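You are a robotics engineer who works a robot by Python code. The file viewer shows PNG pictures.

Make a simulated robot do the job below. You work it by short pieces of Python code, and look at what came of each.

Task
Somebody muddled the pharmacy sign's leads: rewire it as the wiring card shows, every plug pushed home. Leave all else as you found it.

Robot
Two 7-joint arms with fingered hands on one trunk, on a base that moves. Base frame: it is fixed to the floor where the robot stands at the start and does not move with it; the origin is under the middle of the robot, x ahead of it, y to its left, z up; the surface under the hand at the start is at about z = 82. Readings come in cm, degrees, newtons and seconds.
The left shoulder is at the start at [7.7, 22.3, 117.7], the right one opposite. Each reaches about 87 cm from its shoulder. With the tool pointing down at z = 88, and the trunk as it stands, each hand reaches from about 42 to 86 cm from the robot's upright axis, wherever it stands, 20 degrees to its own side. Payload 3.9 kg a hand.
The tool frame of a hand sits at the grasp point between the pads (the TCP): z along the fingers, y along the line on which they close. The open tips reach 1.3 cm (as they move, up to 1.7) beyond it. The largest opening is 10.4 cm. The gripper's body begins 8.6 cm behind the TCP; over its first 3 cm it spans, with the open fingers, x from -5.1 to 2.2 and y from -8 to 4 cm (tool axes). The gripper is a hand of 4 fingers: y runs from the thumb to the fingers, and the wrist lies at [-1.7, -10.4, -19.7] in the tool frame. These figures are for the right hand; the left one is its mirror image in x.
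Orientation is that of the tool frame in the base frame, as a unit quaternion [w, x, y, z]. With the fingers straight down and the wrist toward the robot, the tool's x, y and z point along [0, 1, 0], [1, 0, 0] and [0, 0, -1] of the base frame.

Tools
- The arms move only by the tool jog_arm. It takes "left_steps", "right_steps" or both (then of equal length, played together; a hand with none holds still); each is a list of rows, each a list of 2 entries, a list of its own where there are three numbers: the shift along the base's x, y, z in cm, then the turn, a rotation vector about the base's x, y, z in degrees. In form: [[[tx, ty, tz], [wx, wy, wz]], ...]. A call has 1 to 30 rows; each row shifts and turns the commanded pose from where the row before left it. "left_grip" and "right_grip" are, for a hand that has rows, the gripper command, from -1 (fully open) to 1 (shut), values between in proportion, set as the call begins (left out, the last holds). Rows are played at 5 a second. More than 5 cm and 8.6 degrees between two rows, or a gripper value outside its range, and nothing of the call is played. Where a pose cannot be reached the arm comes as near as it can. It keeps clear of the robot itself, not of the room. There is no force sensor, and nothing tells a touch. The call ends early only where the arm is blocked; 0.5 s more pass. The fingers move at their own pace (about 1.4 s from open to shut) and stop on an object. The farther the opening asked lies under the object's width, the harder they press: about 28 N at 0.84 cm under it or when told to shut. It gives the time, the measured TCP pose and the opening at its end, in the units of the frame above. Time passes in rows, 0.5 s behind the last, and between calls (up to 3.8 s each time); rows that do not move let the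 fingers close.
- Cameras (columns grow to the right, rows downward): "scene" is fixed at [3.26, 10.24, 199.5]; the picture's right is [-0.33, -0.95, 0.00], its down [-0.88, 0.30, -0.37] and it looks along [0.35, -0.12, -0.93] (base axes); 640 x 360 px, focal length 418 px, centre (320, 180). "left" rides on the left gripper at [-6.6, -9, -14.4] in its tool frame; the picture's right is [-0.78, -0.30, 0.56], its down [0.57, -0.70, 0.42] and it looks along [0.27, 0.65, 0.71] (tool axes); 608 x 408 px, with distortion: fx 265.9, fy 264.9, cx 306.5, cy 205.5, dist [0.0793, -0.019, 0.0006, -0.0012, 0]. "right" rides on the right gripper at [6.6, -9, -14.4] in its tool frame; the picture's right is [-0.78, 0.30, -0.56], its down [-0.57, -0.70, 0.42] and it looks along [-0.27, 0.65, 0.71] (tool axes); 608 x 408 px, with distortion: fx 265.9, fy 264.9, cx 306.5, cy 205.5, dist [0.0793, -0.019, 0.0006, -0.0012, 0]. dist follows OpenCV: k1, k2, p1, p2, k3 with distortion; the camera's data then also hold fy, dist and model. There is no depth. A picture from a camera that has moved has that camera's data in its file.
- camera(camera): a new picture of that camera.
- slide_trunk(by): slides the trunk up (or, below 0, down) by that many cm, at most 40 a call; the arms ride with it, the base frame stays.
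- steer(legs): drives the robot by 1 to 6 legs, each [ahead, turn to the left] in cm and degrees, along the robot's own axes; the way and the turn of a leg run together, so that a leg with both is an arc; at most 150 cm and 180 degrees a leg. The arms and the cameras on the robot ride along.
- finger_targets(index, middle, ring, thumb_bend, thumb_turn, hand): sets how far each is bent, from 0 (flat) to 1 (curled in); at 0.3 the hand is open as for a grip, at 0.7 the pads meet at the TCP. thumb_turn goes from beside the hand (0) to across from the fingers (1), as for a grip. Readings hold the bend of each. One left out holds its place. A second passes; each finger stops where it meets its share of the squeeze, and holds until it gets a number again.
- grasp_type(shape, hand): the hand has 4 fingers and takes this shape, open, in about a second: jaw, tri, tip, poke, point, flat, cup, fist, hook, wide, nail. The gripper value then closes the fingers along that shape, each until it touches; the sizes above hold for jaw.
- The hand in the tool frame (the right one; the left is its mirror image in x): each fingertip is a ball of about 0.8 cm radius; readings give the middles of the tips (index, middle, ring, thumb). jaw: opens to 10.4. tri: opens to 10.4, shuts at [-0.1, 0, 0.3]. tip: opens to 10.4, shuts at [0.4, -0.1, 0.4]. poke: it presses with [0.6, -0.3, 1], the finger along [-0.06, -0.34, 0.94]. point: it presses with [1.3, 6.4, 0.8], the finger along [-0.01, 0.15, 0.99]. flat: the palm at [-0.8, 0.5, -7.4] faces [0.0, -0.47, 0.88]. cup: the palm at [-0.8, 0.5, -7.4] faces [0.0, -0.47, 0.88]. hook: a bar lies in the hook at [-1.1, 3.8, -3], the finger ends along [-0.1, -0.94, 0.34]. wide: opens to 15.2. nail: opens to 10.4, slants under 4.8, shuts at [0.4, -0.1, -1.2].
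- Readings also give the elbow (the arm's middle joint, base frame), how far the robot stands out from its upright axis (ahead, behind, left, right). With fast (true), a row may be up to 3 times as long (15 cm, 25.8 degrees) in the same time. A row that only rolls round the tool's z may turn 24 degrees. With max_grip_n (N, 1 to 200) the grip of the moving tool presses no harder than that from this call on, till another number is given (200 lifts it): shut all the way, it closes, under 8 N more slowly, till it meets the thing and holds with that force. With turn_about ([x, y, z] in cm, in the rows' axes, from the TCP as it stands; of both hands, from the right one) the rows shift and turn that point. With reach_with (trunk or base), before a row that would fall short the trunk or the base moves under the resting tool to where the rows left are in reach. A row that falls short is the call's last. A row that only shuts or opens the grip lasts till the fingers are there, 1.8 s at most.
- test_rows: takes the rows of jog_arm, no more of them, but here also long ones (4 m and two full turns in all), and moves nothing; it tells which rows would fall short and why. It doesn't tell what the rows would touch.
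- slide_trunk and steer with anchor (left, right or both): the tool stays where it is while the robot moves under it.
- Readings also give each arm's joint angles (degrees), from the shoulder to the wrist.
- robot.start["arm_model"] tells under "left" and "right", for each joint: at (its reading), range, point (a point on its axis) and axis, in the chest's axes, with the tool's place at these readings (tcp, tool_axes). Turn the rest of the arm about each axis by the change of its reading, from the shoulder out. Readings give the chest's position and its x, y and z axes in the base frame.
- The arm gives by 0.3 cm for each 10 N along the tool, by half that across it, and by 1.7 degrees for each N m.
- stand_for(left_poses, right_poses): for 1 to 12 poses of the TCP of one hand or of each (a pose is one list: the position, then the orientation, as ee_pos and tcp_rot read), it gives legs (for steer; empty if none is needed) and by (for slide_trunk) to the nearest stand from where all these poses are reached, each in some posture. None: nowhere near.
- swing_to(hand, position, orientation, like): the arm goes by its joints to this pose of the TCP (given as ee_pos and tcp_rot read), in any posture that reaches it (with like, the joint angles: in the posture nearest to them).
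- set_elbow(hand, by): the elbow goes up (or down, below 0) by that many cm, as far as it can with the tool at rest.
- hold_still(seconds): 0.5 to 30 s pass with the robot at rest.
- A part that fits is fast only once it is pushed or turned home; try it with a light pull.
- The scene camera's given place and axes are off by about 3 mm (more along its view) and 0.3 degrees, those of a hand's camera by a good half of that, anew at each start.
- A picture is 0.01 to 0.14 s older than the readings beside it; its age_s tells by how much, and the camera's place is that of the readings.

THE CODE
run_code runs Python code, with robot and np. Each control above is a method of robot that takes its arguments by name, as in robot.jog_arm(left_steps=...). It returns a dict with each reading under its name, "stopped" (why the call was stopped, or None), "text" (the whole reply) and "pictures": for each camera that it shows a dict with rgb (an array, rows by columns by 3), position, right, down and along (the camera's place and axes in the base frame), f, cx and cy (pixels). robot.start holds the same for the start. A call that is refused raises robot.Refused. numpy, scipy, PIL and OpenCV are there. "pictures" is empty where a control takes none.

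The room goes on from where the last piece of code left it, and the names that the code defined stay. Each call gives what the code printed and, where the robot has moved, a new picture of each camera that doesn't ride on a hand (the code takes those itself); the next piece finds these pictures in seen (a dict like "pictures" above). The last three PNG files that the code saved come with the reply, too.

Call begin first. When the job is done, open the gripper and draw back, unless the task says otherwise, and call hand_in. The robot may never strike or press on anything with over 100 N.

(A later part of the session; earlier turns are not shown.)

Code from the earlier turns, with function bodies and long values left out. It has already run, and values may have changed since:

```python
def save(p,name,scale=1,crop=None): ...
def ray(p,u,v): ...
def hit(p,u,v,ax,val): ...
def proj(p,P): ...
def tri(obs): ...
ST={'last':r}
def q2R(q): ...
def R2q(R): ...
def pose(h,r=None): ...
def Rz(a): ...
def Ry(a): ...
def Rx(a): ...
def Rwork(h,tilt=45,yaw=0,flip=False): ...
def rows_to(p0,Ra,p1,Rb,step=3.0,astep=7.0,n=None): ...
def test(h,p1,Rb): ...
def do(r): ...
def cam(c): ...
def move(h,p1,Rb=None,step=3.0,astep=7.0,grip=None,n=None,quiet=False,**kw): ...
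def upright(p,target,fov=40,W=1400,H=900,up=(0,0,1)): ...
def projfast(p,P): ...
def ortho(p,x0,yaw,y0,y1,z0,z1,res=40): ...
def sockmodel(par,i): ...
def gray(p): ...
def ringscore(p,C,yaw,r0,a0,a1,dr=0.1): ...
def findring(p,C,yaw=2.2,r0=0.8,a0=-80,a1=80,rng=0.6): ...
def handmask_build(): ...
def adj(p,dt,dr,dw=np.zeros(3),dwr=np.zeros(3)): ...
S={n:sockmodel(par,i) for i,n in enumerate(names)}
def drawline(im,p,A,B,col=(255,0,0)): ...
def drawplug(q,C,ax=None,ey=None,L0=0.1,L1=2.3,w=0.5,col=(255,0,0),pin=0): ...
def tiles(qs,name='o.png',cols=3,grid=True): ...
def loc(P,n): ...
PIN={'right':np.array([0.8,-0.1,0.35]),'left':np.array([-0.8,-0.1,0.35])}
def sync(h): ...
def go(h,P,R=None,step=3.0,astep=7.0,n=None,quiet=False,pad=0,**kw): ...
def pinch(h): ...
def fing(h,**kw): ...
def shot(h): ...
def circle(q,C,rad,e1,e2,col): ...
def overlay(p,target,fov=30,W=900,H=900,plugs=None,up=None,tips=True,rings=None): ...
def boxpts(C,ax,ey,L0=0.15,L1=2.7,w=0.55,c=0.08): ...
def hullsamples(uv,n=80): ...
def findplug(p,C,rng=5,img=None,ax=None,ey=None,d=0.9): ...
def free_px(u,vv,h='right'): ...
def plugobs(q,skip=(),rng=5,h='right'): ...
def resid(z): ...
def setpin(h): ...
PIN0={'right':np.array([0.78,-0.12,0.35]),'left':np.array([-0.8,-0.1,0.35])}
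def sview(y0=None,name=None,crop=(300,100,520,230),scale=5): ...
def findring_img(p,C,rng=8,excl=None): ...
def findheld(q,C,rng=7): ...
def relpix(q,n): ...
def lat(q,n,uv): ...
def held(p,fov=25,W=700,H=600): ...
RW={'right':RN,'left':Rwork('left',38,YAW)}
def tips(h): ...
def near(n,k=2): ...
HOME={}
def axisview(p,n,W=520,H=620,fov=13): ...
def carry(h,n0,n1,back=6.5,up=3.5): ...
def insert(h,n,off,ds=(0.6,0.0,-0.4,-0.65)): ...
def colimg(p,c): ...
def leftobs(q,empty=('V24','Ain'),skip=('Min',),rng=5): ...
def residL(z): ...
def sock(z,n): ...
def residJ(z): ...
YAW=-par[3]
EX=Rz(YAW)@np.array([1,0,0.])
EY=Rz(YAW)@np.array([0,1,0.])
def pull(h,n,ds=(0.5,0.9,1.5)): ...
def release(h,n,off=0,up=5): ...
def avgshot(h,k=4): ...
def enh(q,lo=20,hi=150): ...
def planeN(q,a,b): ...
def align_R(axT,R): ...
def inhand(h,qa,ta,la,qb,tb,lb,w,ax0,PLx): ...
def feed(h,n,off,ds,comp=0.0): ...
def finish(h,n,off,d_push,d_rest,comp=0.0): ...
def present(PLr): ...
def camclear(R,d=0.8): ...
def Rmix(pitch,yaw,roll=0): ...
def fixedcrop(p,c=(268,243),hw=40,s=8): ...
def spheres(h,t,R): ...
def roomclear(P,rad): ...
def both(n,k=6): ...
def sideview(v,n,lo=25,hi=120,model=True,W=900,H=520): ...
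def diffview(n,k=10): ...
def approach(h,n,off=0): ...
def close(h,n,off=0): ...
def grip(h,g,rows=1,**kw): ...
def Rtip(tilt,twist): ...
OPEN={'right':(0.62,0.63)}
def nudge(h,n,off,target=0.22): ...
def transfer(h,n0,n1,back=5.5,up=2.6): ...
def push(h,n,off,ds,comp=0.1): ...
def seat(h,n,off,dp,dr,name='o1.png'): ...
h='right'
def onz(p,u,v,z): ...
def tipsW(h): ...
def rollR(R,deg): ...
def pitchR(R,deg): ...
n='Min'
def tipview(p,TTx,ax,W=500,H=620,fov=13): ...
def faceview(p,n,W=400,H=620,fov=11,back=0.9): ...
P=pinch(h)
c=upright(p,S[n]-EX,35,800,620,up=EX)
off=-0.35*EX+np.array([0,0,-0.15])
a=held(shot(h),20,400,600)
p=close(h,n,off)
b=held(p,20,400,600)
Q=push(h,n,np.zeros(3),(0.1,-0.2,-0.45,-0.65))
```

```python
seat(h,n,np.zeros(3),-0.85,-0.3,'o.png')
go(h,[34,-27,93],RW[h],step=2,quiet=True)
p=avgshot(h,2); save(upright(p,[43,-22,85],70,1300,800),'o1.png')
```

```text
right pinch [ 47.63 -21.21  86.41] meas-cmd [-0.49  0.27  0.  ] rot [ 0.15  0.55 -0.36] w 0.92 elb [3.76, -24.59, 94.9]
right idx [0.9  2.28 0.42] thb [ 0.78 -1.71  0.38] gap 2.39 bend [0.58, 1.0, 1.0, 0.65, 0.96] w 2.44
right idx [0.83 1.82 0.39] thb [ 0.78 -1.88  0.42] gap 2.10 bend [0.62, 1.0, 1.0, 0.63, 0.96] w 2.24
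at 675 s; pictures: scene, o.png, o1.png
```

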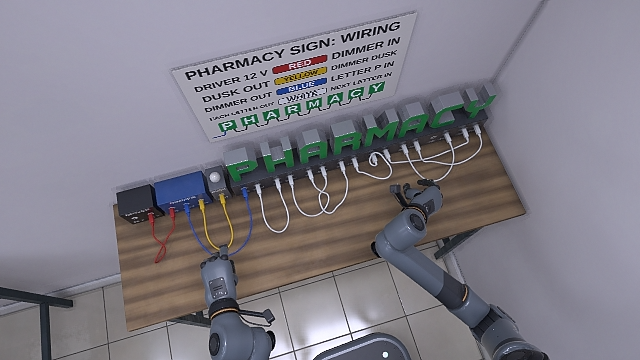

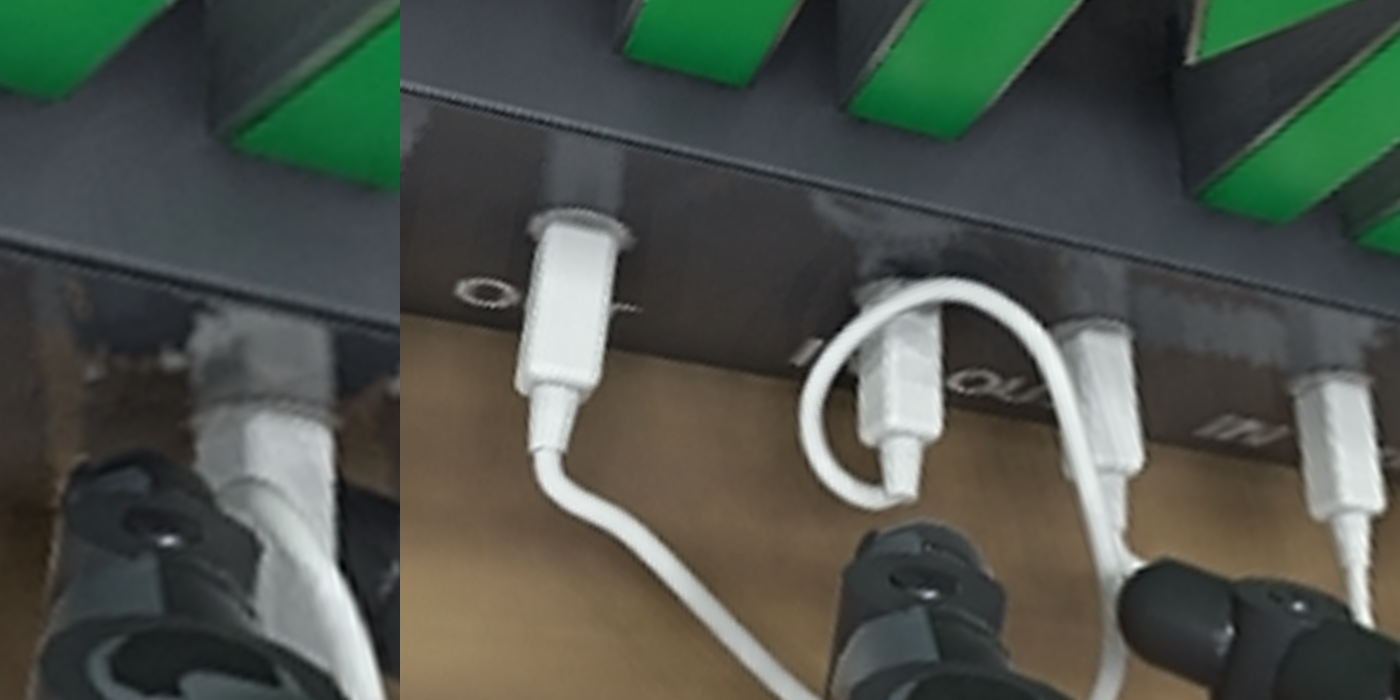

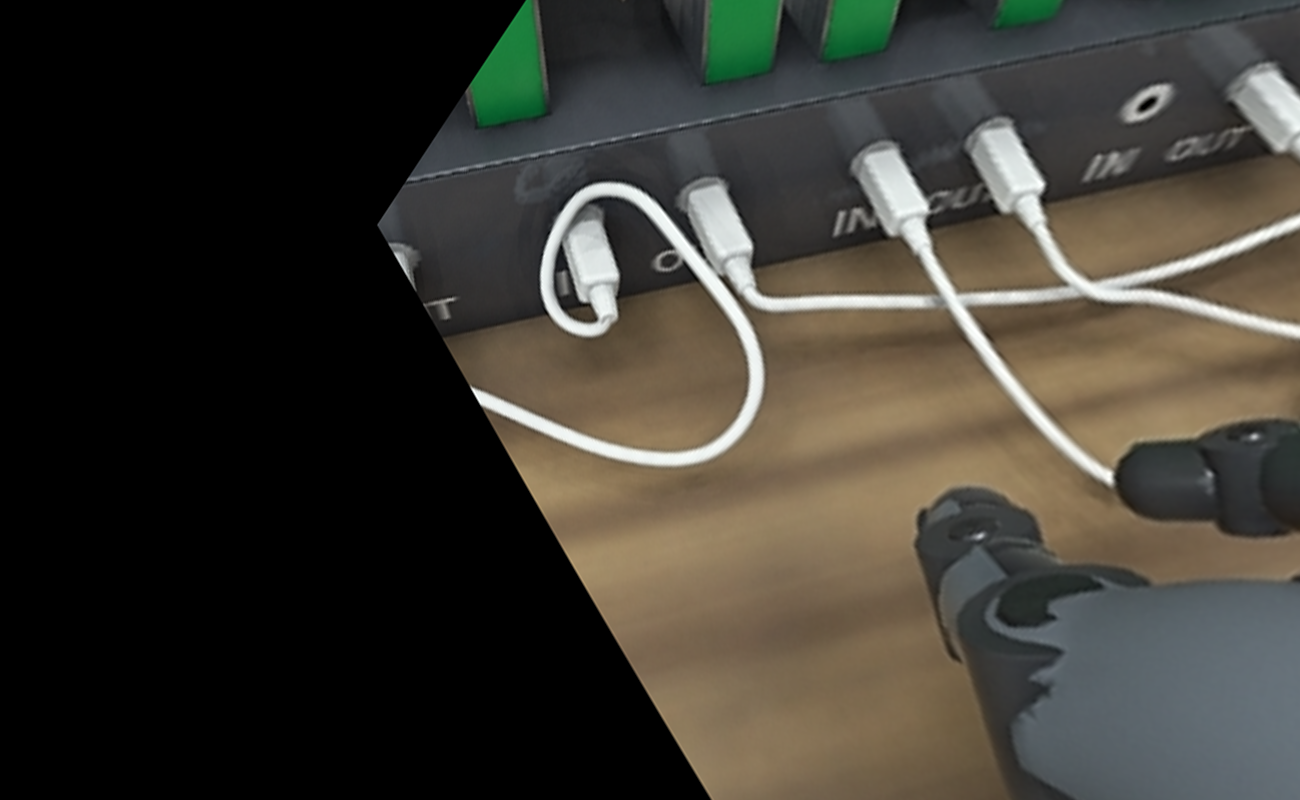

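```python
n='Yout'; off=0.15*EX+np.array([0,0,-0.15])
go(h,[36,-45,93],RW[h],step=3,quiet=True)
approach(h,n,off)
```

```text
right pinch [ 39.93 -54.61  92.74] meas-cmd [-0.1  -0.05  0.12] rot [ 0.04  0.3  -0.04] w 2.24 elb [-6.37, -39.9, 96.07]
right idx [0.83 1.82 0.39] thb [ 0.78 -1.88  0.42] gap 2.10 bend [0.62, 1.0, 1.0, 0.63, 0.96] w 2.24
right pinch [ 41.68 -54.54  89.53] meas-cmd [-0.    0.1   0.06] rot [ 0.04  0.3  -0.04] w 2.24 elb [-5.34, -39.17, 95.96]
right pinch [ 45.73 -54.83  89.41] meas-cmd [ 0.05  0.01 -0.07] rot [ 0.15  0.4  -0.  ] w 2.24 elb [-1.54, -38.33, 96.91]
right pinch [ 45.72 -54.86  86.47] meas-cmd [ 0.04 -0.02 -0.01] rot [ 0.15  0.4  -0.  ] w 2.24 elb [-1.77, -37.77, 96.33]
(array([0.83, 1.82, 0.39]), array([ 0.78, -1.88,  0.42])) [20.4, 35.2, -4.5, 74.1, -7.7, -65.9, 114.6]
at 683 s; pictures: scene, o.png
```

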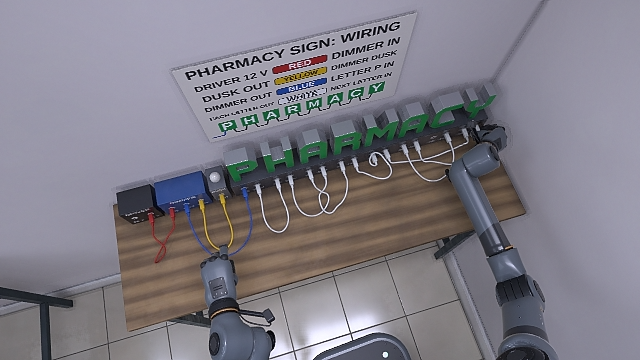

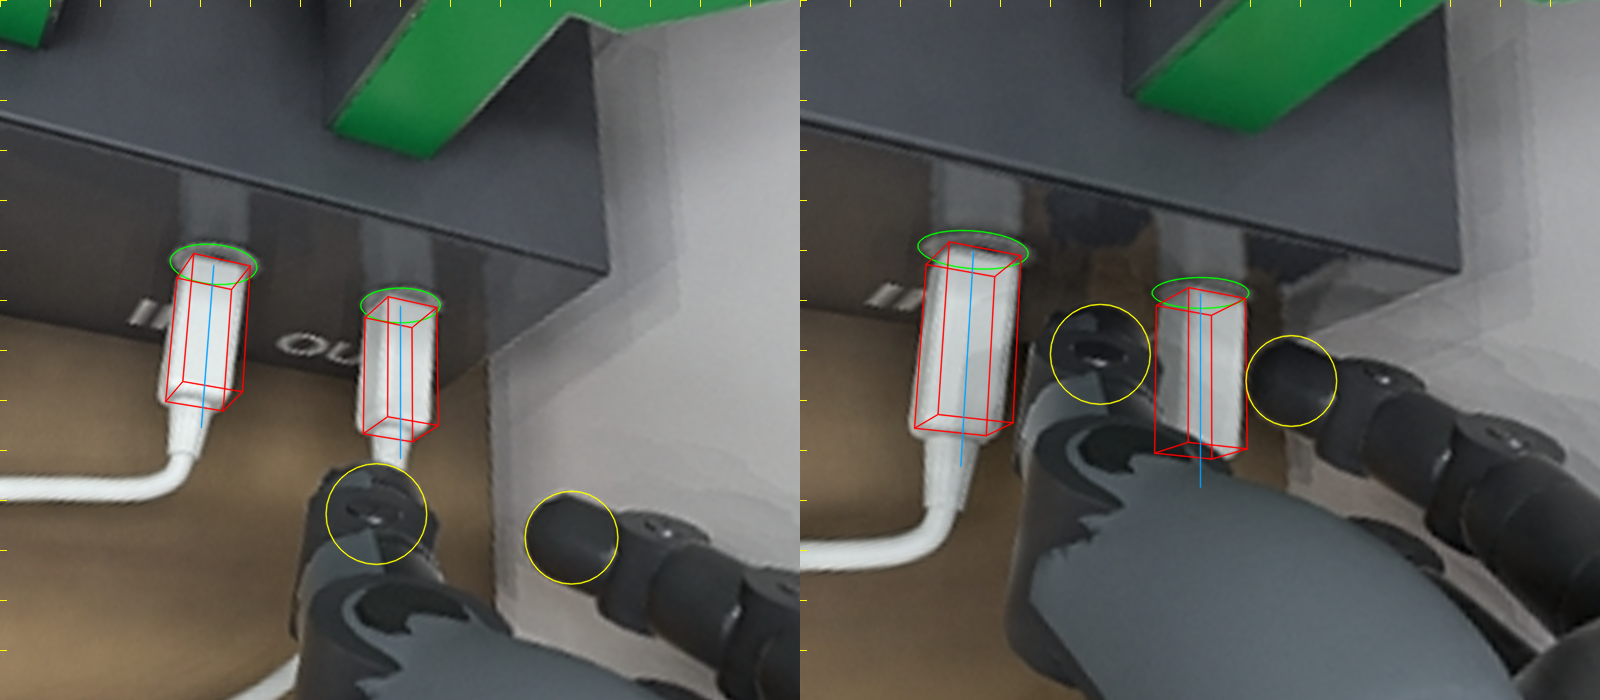

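```python
p=close(h,n,off); a=held(p,20,400,500)
nudge(h,n,off); b=held(shot(h),20,400,500)
tiles([a,b],cols=2)
```

```text
right idx [0.81 1.26 0.25] thb [ 0.86 -1.22  0.37] gap 0.88 bend [0.66, 1.0, 1.0, 0.67, 0.96] w 1.04
right idx [0.9  1.18 0.39] thb [ 0.81 -1.1   0.34] gap 0.68 bend [0.67, 1.0, 1.0, 0.69, 0.97] w 0.83
right pinch [ 45.72 -54.98  86.48] meas-cmd [ 0.05 -0.14  0.01] rot [ 0.18  0.29 -0.11] w 0.83 elb [-1.77, -37.77, 96.33]
home -1.2816642713496154 4.66596867641338e-15 -0.1156455506546763 (array([0.9 , 1.18, 0.39]), array([ 0.81, -1.1 ,  0.34]))
nudge (array([0.79, 1.22, 0.4 ]), array([ 0.72, -1.01,  0.23])) 0.83
nudge (array([0.79, 1.22, 0.4 ]), array([ 0.72, -1.01,  0.23])) 0.83
nudge (array([0.79, 1.22, 0.4 ]), array([ 0.72, -1.01,  0.23])) 0.83
nudge (array([0.83, 1.45, 0.4 ]), array([ 0.82, -0.88,  0.27])) 0.84
right pinch [ 45.55 -54.75  86.53] meas-cmd [-0.13  0.09  0.05] rot [ 0.18  0.4  -0.11] w 0.83 elb [-1.99, -37.93, 96.65]
home -1.3237744382175818 -8.488715772438932e-16 -0.11047507230624376 (array([0.83, 1.45, 0.4 ]), array([ 0.82, -0.88,  0.27])) 0.83
at 689 s; pictures: scene, o.png
```

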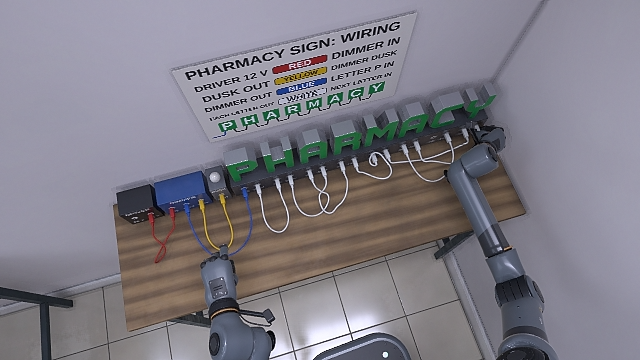

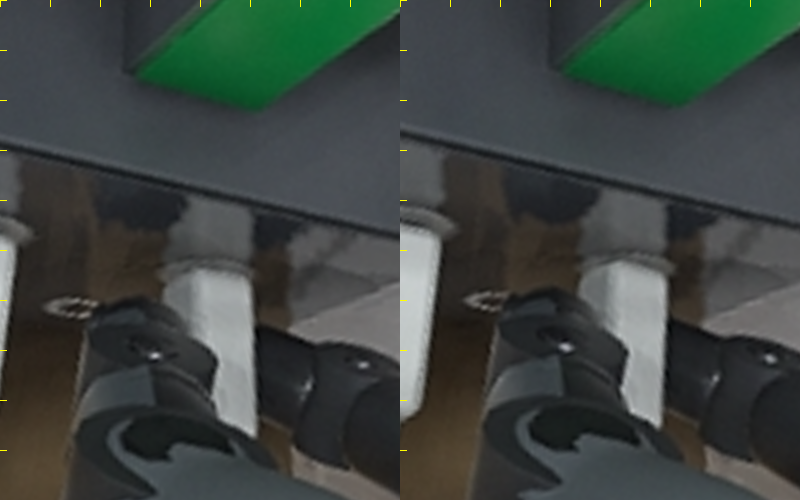

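```python
Q=pull(h,n,(0.5,0.95,1.5)); tiles(Q,cols=3)
```

```text
right pinch [ 45.43 -54.88  86.37] meas-cmd [ 0.23 -0.06 -0.14] rot [0.25 0.18 0.04] w 0.84 elb [-1.95, -37.81, 96.26]
0.5 (array([0.83, 1.45, 0.4 ]), array([ 0.94, -0.78,  0.28]))
right pinch [ 44.88 -54.74  86.43] meas-cmd [ 0.13  0.05 -0.08] rot [ 0.22  0.18 -0.22] w 0.83 elb [-2.58, -38.11, 96.22]
0.95 (array([0.83, 1.45, 0.4 ]), array([ 0.81, -0.91,  0.39]))
right pinch [ 44.13 -54.64  86.55] meas-cmd [-0.07  0.13  0.03] rot [ 0.18  0.29 -0.11] w 0.83 elb [-3.34, -38.31, 96.2]
1.5 (array([0.83, 1.45, 0.4 ]), array([ 0.86, -1.03,  0.34]))
at 693 s; pictures: scene, o.png
```

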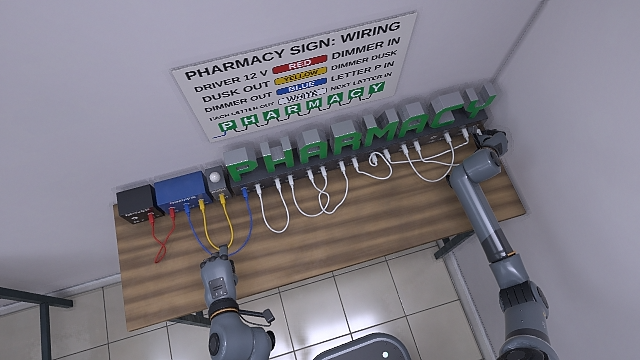

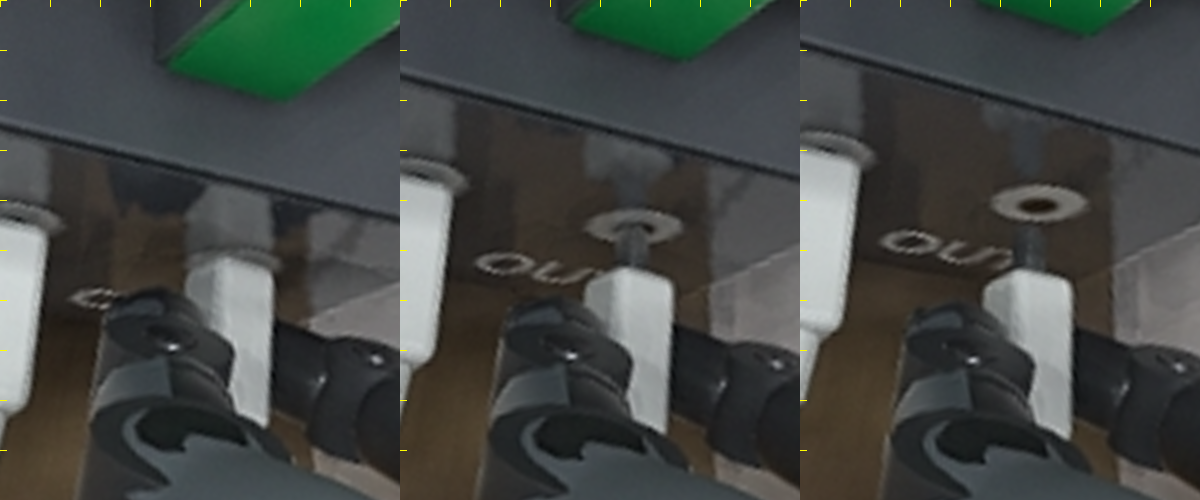

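```python
e,side=transfer(h,'Yout','Cin',back=6.5,up=2.8); n='Cin'
save(sview(crop=(330,90,560,230),scale=5),'o2.png')
```

```text
axisview Yout score 74 px per mm 11.9 side [ 0.04  0.84 -0.54] ring shift [ 3.45 -1.3 ]
right pinch [ 44.84 -40.94  86.5 ] meas-cmd [-0.05  0.05 -0.02] rot [0.25 0.29 0.04] w 0.83 elb [-2.45, -33.76, 93.87]
axisview Cin score 96 px per mm 12.0 side [ 0.04  0.85 -0.53] ring shift [-2.6  0.8]
shift to match exit view: x 0.16 side 0.13 (array([0.82, 1.31, 0.5 ]), array([ 0.66, -0.97,  0.28])) 0.83
at 699 s; pictures: scene, o.png, o1.png, o2.png
```

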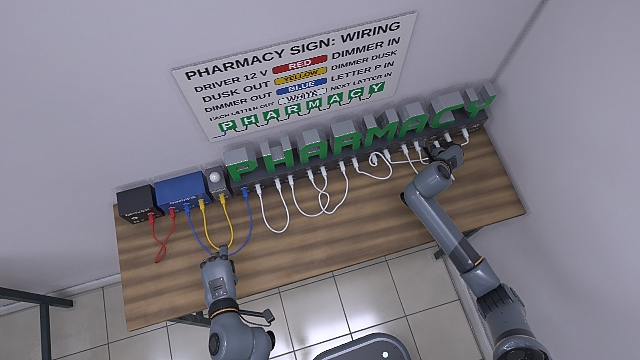

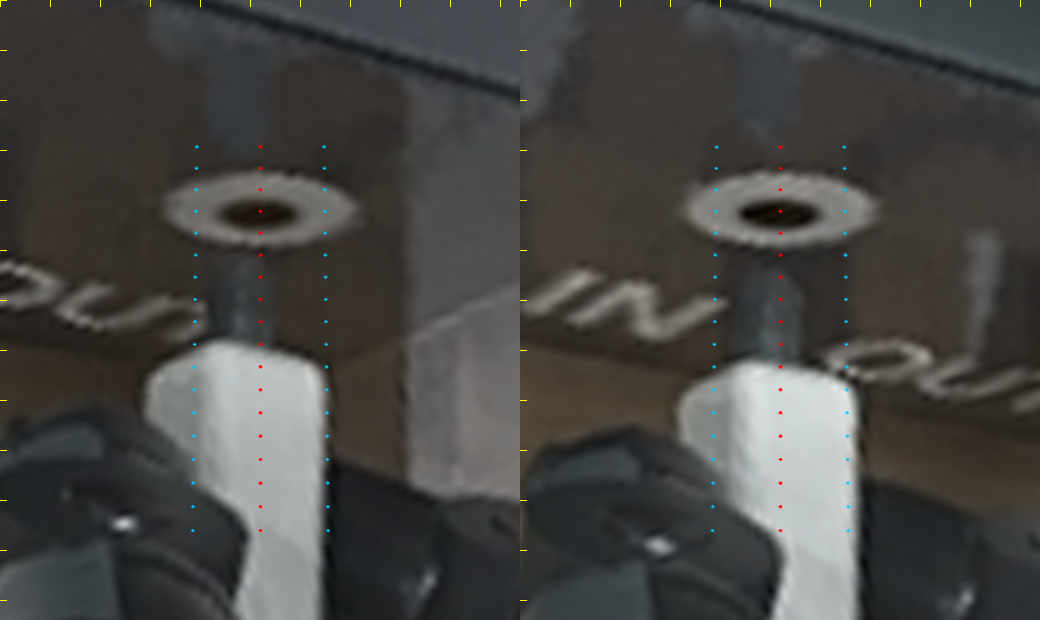

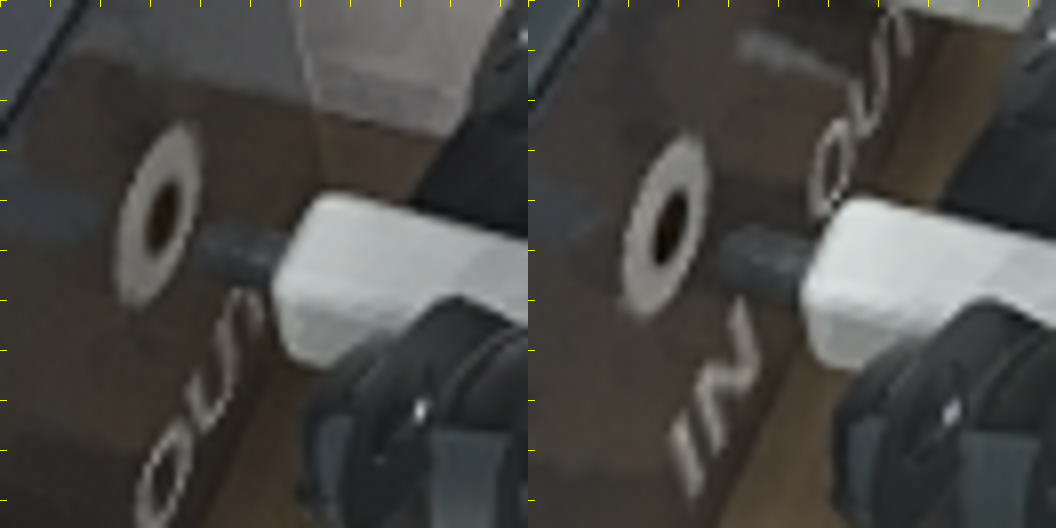

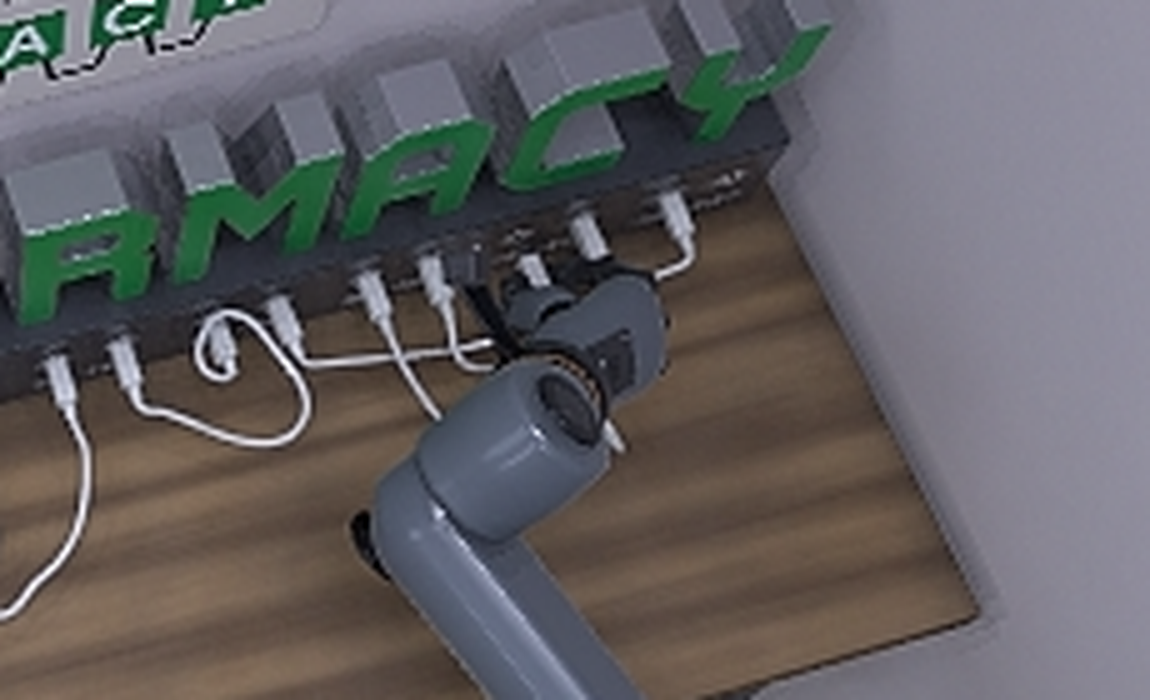

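```python
OFF=-0.09*EY
Q=push(h,n,OFF,(0.9,0.6,0.3,0.0)); tiles(Q,cols=4)
```

```text
right pinch [ 45.35 -41.07  86.57] meas-cmd [-0.13  0.04  0.05] rot [0.25 0.29 0.04] w 0.8 elb [-1.91, -33.84, 94.17]
0.9 (array([0.82, 1.31, 0.5 ]), array([ 0.66, -0.97,  0.28]))
right pinch [ 45.6  -41.23  86.66] meas-cmd [-0.18 -0.1   0.15] rot [0.14 0.29 0.  ] w 0.8 elb [-1.49, -33.55, 94.19]
0.6 (array([0.82, 1.31, 0.5 ]), array([ 0.66, -0.97,  0.28]))
right pinch [ 45.76 -41.11  86.55] meas-cmd [-0.32  0.01  0.04] rot [0.14 0.29 0.  ] w 0.76 elb [-1.58, -33.55, 94.37]
0.3 (array([0.82, 1.31, 0.5 ]), array([ 0.65, -0.86,  0.3 ]))
right pinch [ 45.88 -41.12  86.6 ] meas-cmd [-0.5  -0.02  0.08] rot [ 0.22  0.4  -0.22] w 0.76 elb [-1.42, -33.31, 94.35]
0.0 (array([0.82, 1.31, 0.5 ]), array([ 0.63, -0.88,  0.3 ]))
at 703 s; pictures: scene, o.png
```

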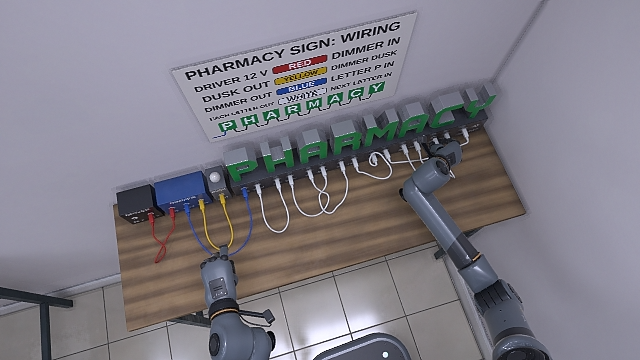

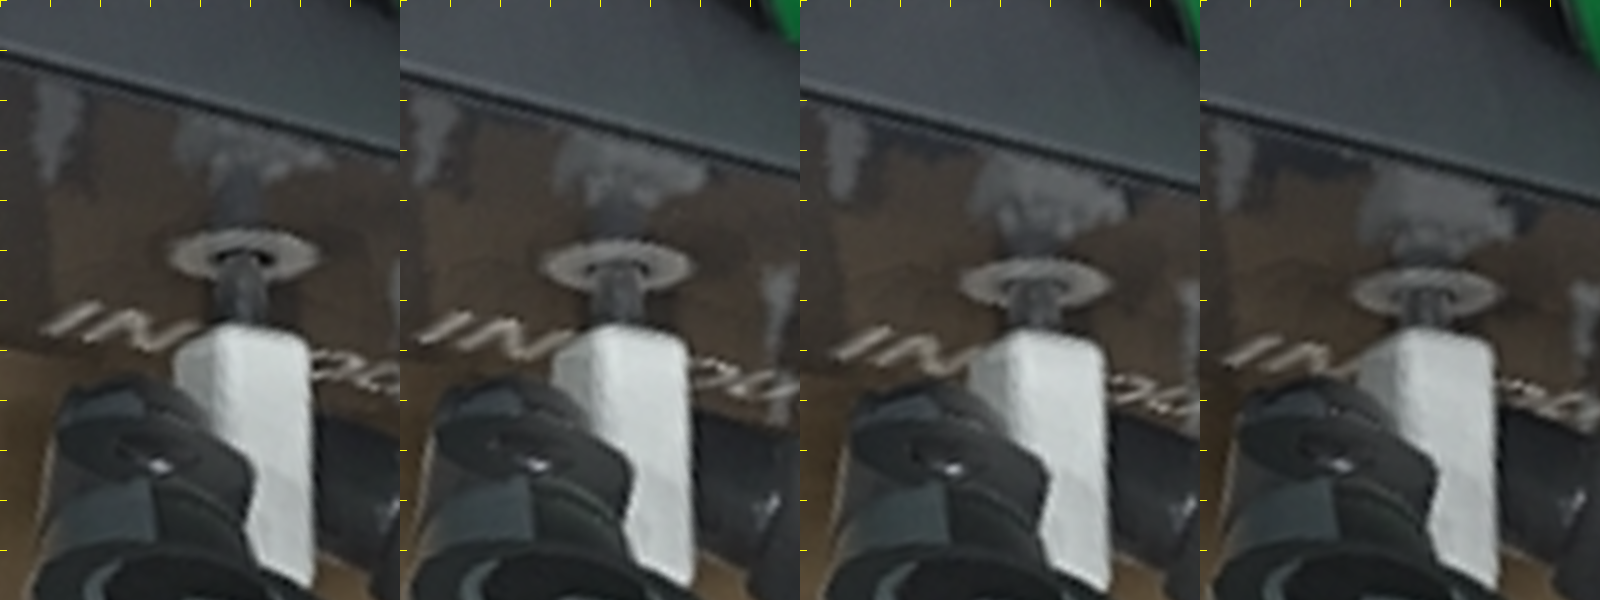

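```python
Q=push(h,n,OFF,(-0.25,-0.45,-0.62,-0.78)); tiles(Q,cols=4)
```

```text
right pinch [ 46.07 -41.23  86.49] meas-cmd [-0.56 -0.14 -0.03] rot [ 0.12  0.55 -0.25] w 0.75 elb [-1.06, -33.4, 94.57]
-0.25 (array([0.82, 1.31, 0.5 ]), array([ 0.63, -0.88,  0.3 ]))
right pinch [ 46.4  -41.22  86.47] meas-cmd [-0.44 -0.14 -0.05] rot [ 0.15  0.4  -0.36] w 0.76 elb [-0.92, -33.44, 94.38]
-0.45 (array([0.82, 1.31, 0.5 ]), array([ 0.63, -0.88,  0.3 ]))
right pinch [ 46.65 -41.2   86.59] meas-cmd [-0.36 -0.12  0.07] rot [ 0.12  0.55 -0.25] w 0.76 elb [-0.72, -33.58, 94.74]
-0.62 (array([0.82, 1.31, 0.5 ]), array([ 0.63, -0.88,  0.3 ]))
right pinch [ 46.68 -41.21  86.59] meas-cmd [-0.49 -0.12  0.07] rot [ 0.12  0.55 -0.25] w 0.76 elb [-0.55, -33.25, 94.65]
-0.78 (array([0.82, 1.31, 0.5 ]), array([ 0.63, -0.88,  0.3 ]))
at 706 s; pictures: scene, o.png
```

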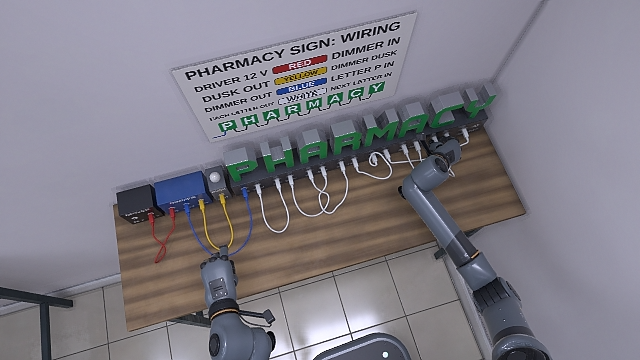

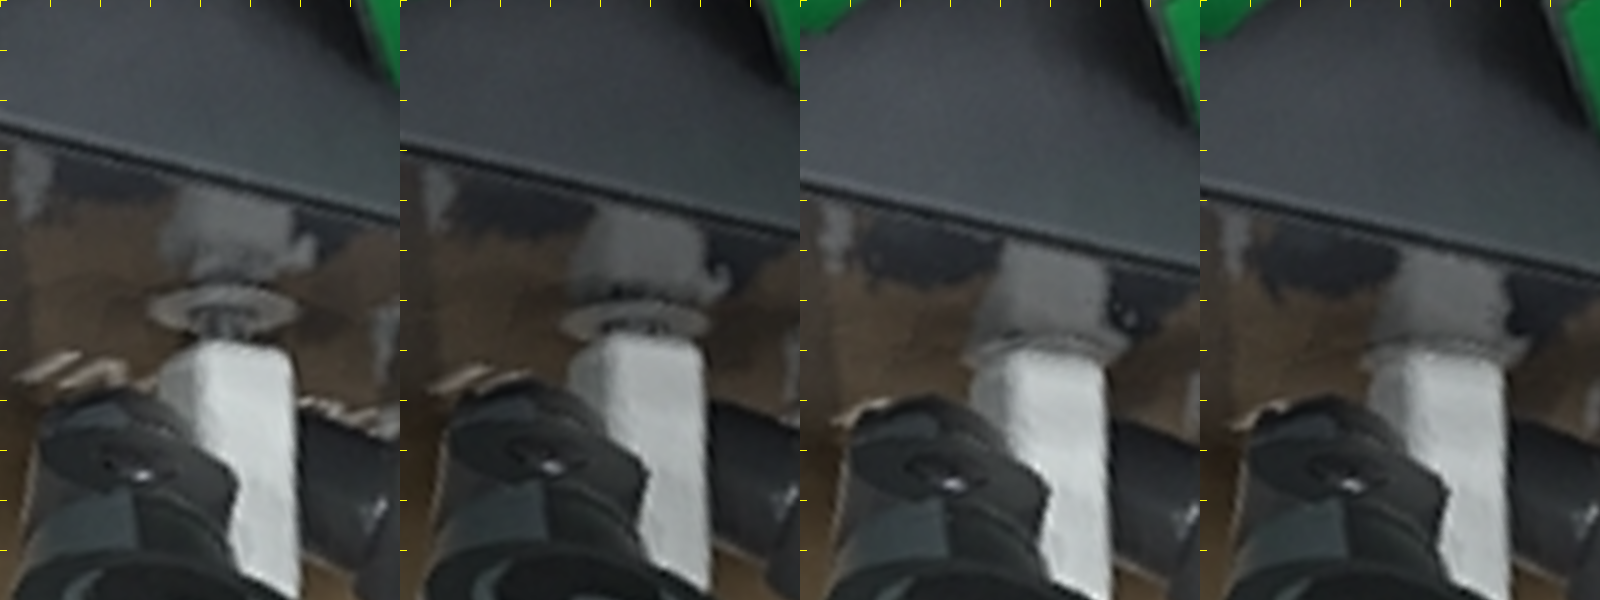

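```python
seat(h,n,OFF,-0.88,-0.3,'o.png')
go(h,[27,-42,95],RW[h],step=2,quiet=True)
p=avgshot(h,2); save(upright(p,[41,-38,84],65,1300,800),'o1.png')
go(h,[24,-48,97],RW[h],step=2,quiet=True)
save(sview(crop=(330,90,560,230),scale=5),'o2.png')
```

```text
right pinch [ 46.62 -41.32  86.59] meas-cmd [-0.64 -0.17  0.07] rot [ 0.12  0.55 -0.25] w 0.76 elb [-0.71, -33.29, 94.5]
right idx [0.87 2.03 0.41] thb [ 0.63 -2.07  0.42] gap 2.51 bend [0.61, 1.0, 1.0, 0.63, 0.96] w 2.58
right idx [0.79 1.79 0.44] thb [ 0.9  -1.94  0.32] gap 2.13 bend [0.62, 1.0, 1.0, 0.61, 0.95] w 2.25
at 716 s; pictures: scene, o.png, o1.png, o2.png
```

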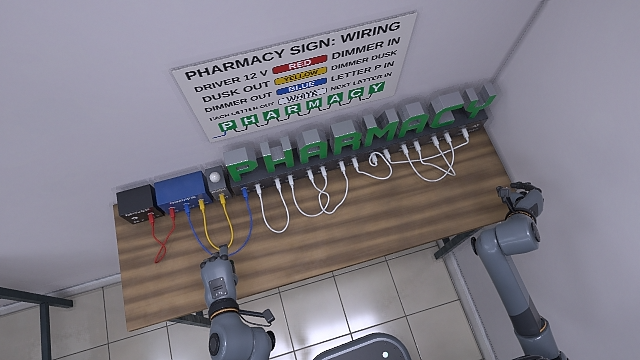

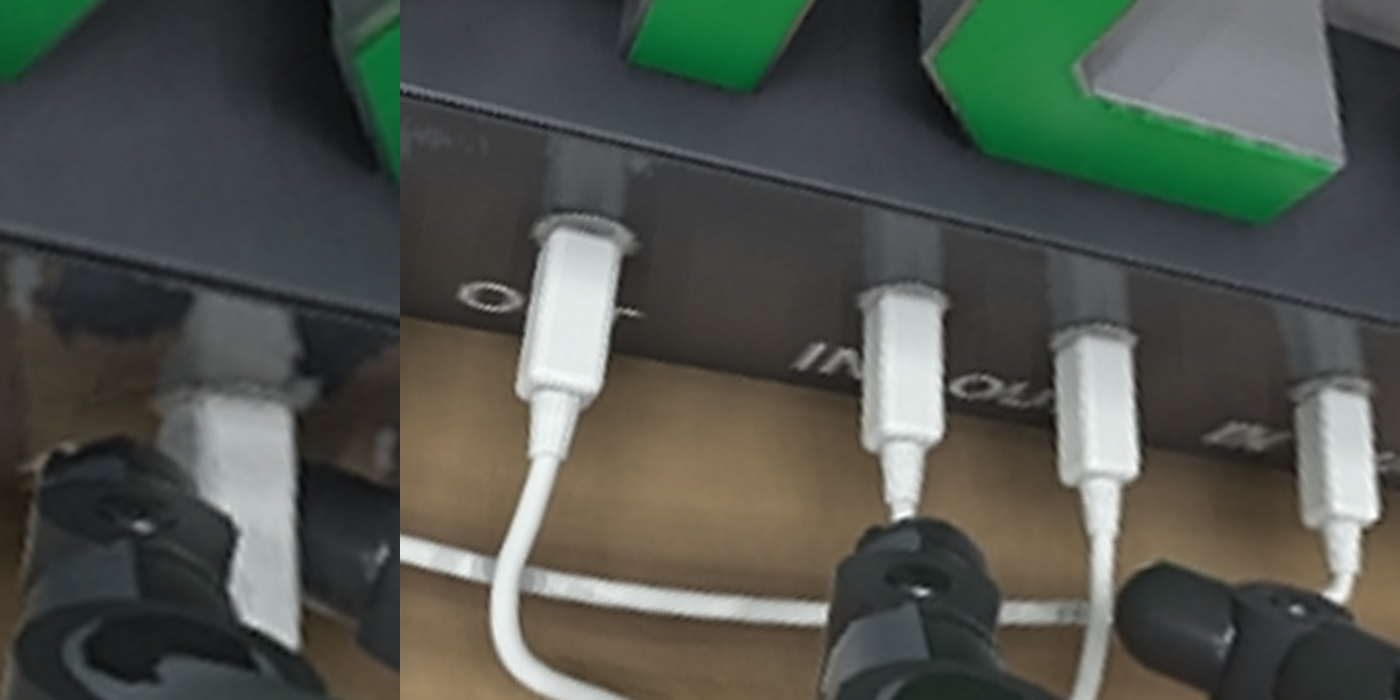

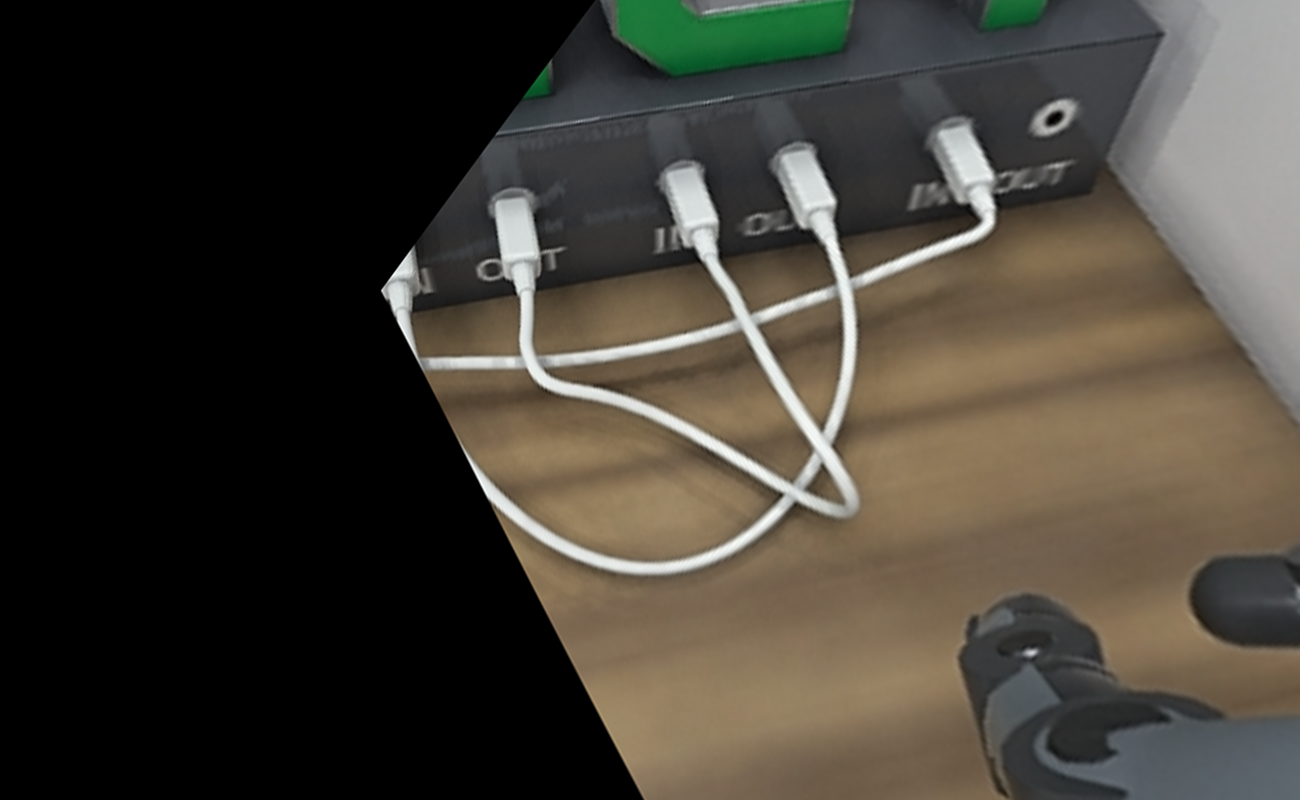

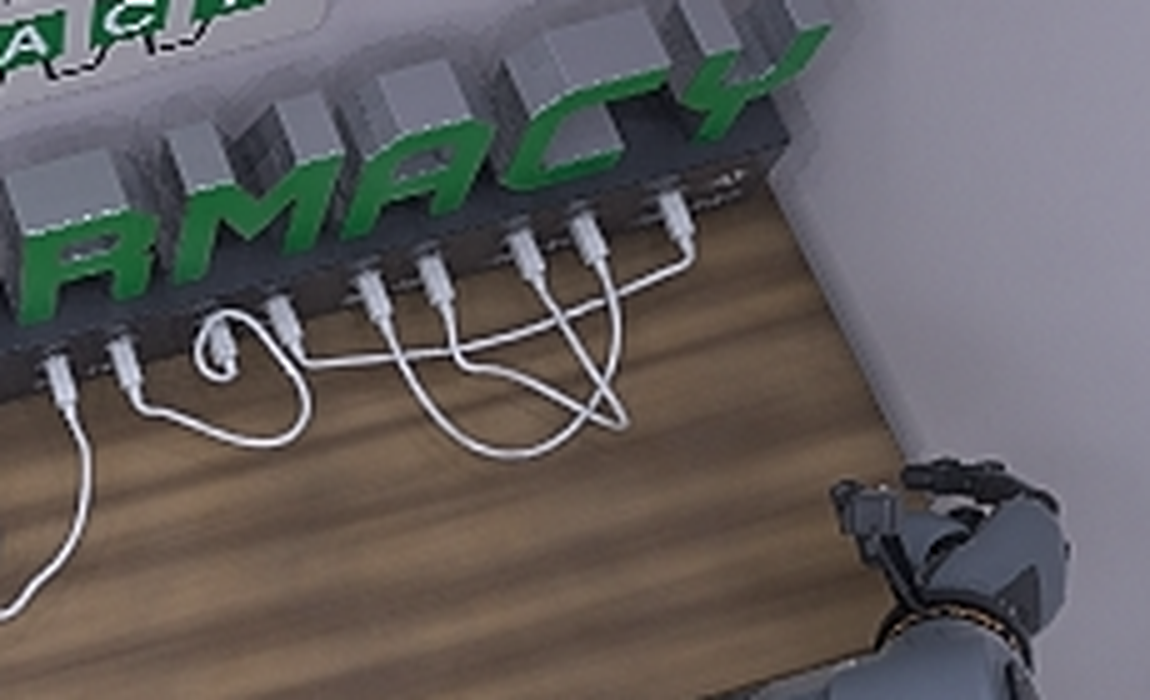

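```python
go(h,[32,-28,95],Rwork(h,20,YAW),step=3,quiet=True)
r=do(robot.grasp_type(shape='poke',hand='right')); print(r['right_fingertips'],r['right_bend'])
PIN[h]=np.array(r['right_fingertips'][0],float)
R15=Rwork(h,15,YAW)
P0=S['Min']-6.0*EX-0.6*EY
go(h,P0+[0,0,4],R15,step=2,quiet=True)
go(h,P0+[0,0,-3.0],step=1.0)
a=sview(crop=(300,120,530,230),scale=5)
go(h,P0+[-3.5,0.8,-3.2],step=0.7)
p=avgshot(h,2); b=upright(p,S['Min']-3*EX,60,1150,550,up=EX)
save(np.vstack([a['rgb'],b['rgb']]),'o.png')
```

```text
[[0.54, -0.15, 0.17], [-1.08, -0.35, -4.07], [-3.02, -0.74, -4.98], [1.68, 0.11, -3.36]] [0.72, 0.9, 0.92, 1.0, 0.86]
right pinch [ 42.55 -21.92  83.58] meas-cmd [-0.11 -0.06 -0.04] rot [0.02 0.17 0.09] w 0.02 elb [3.25, -18.57, 94.83]
right pinch [ 39.05 -21.03  83.47] meas-cmd [-0.11  0.03  0.05] rot [0.03 0.28 0.09] w 0.02 elb [0.6, -19.7, 92.8]
at 725 s; pictures: scene, o.png
```

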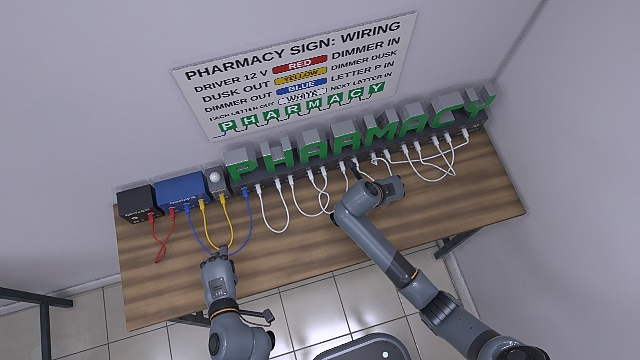

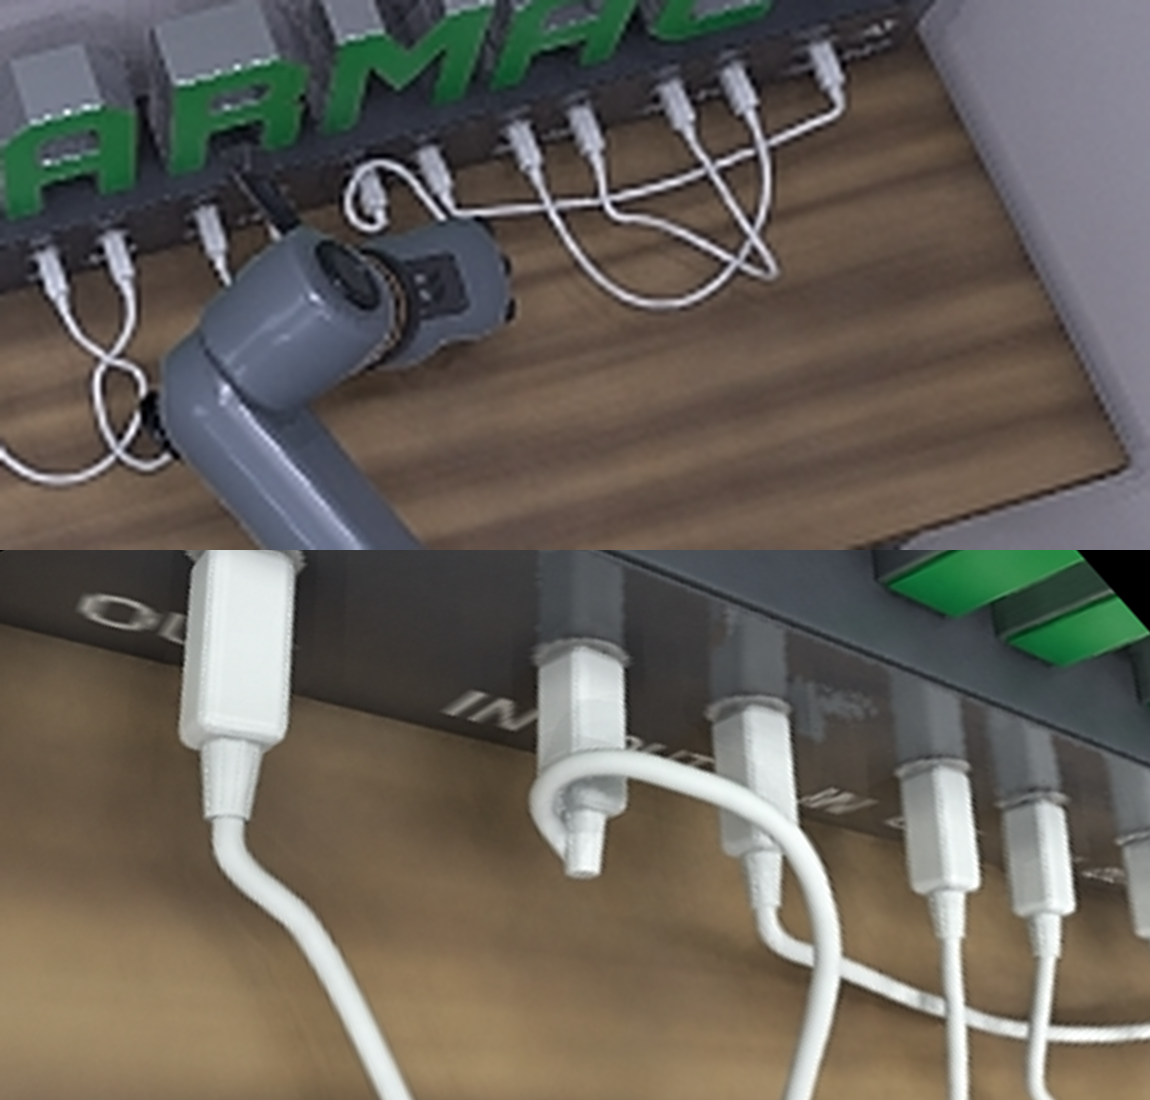

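```python
go(h,P0+[-5.0,2.3,-3.3],step=0.5)
p=avgshot(h,2); a=upright(p,S['Min']-3.5*EX,60,1150,550,up=EX)
go(h,P0+[-6.2,3.3,-3.4],step=0.5)
p=avgshot(h,2); b=upright(p,S['Min']-3.5*EX,60,1150,550,up=EX)
save(np.vstack([a['rgb'],b['rgb']]),'o.png')
```

```text
right pinch [ 37.67 -19.73  83.33] meas-cmd [ 0.01 -0.17  0.01] rot [ 0.04  0.28 -0.02] w 0.02 elb [-0.68, -19.12, 92.36]
right pinch [ 36.56 -18.57  83.24] meas-cmd [ 0.1  -0.01  0.02] rot [0.03 0.41 0.09] w 0.02 elb [-1.19, -19.89, 92.16]
at 728 s; pictures: scene, o.png
```

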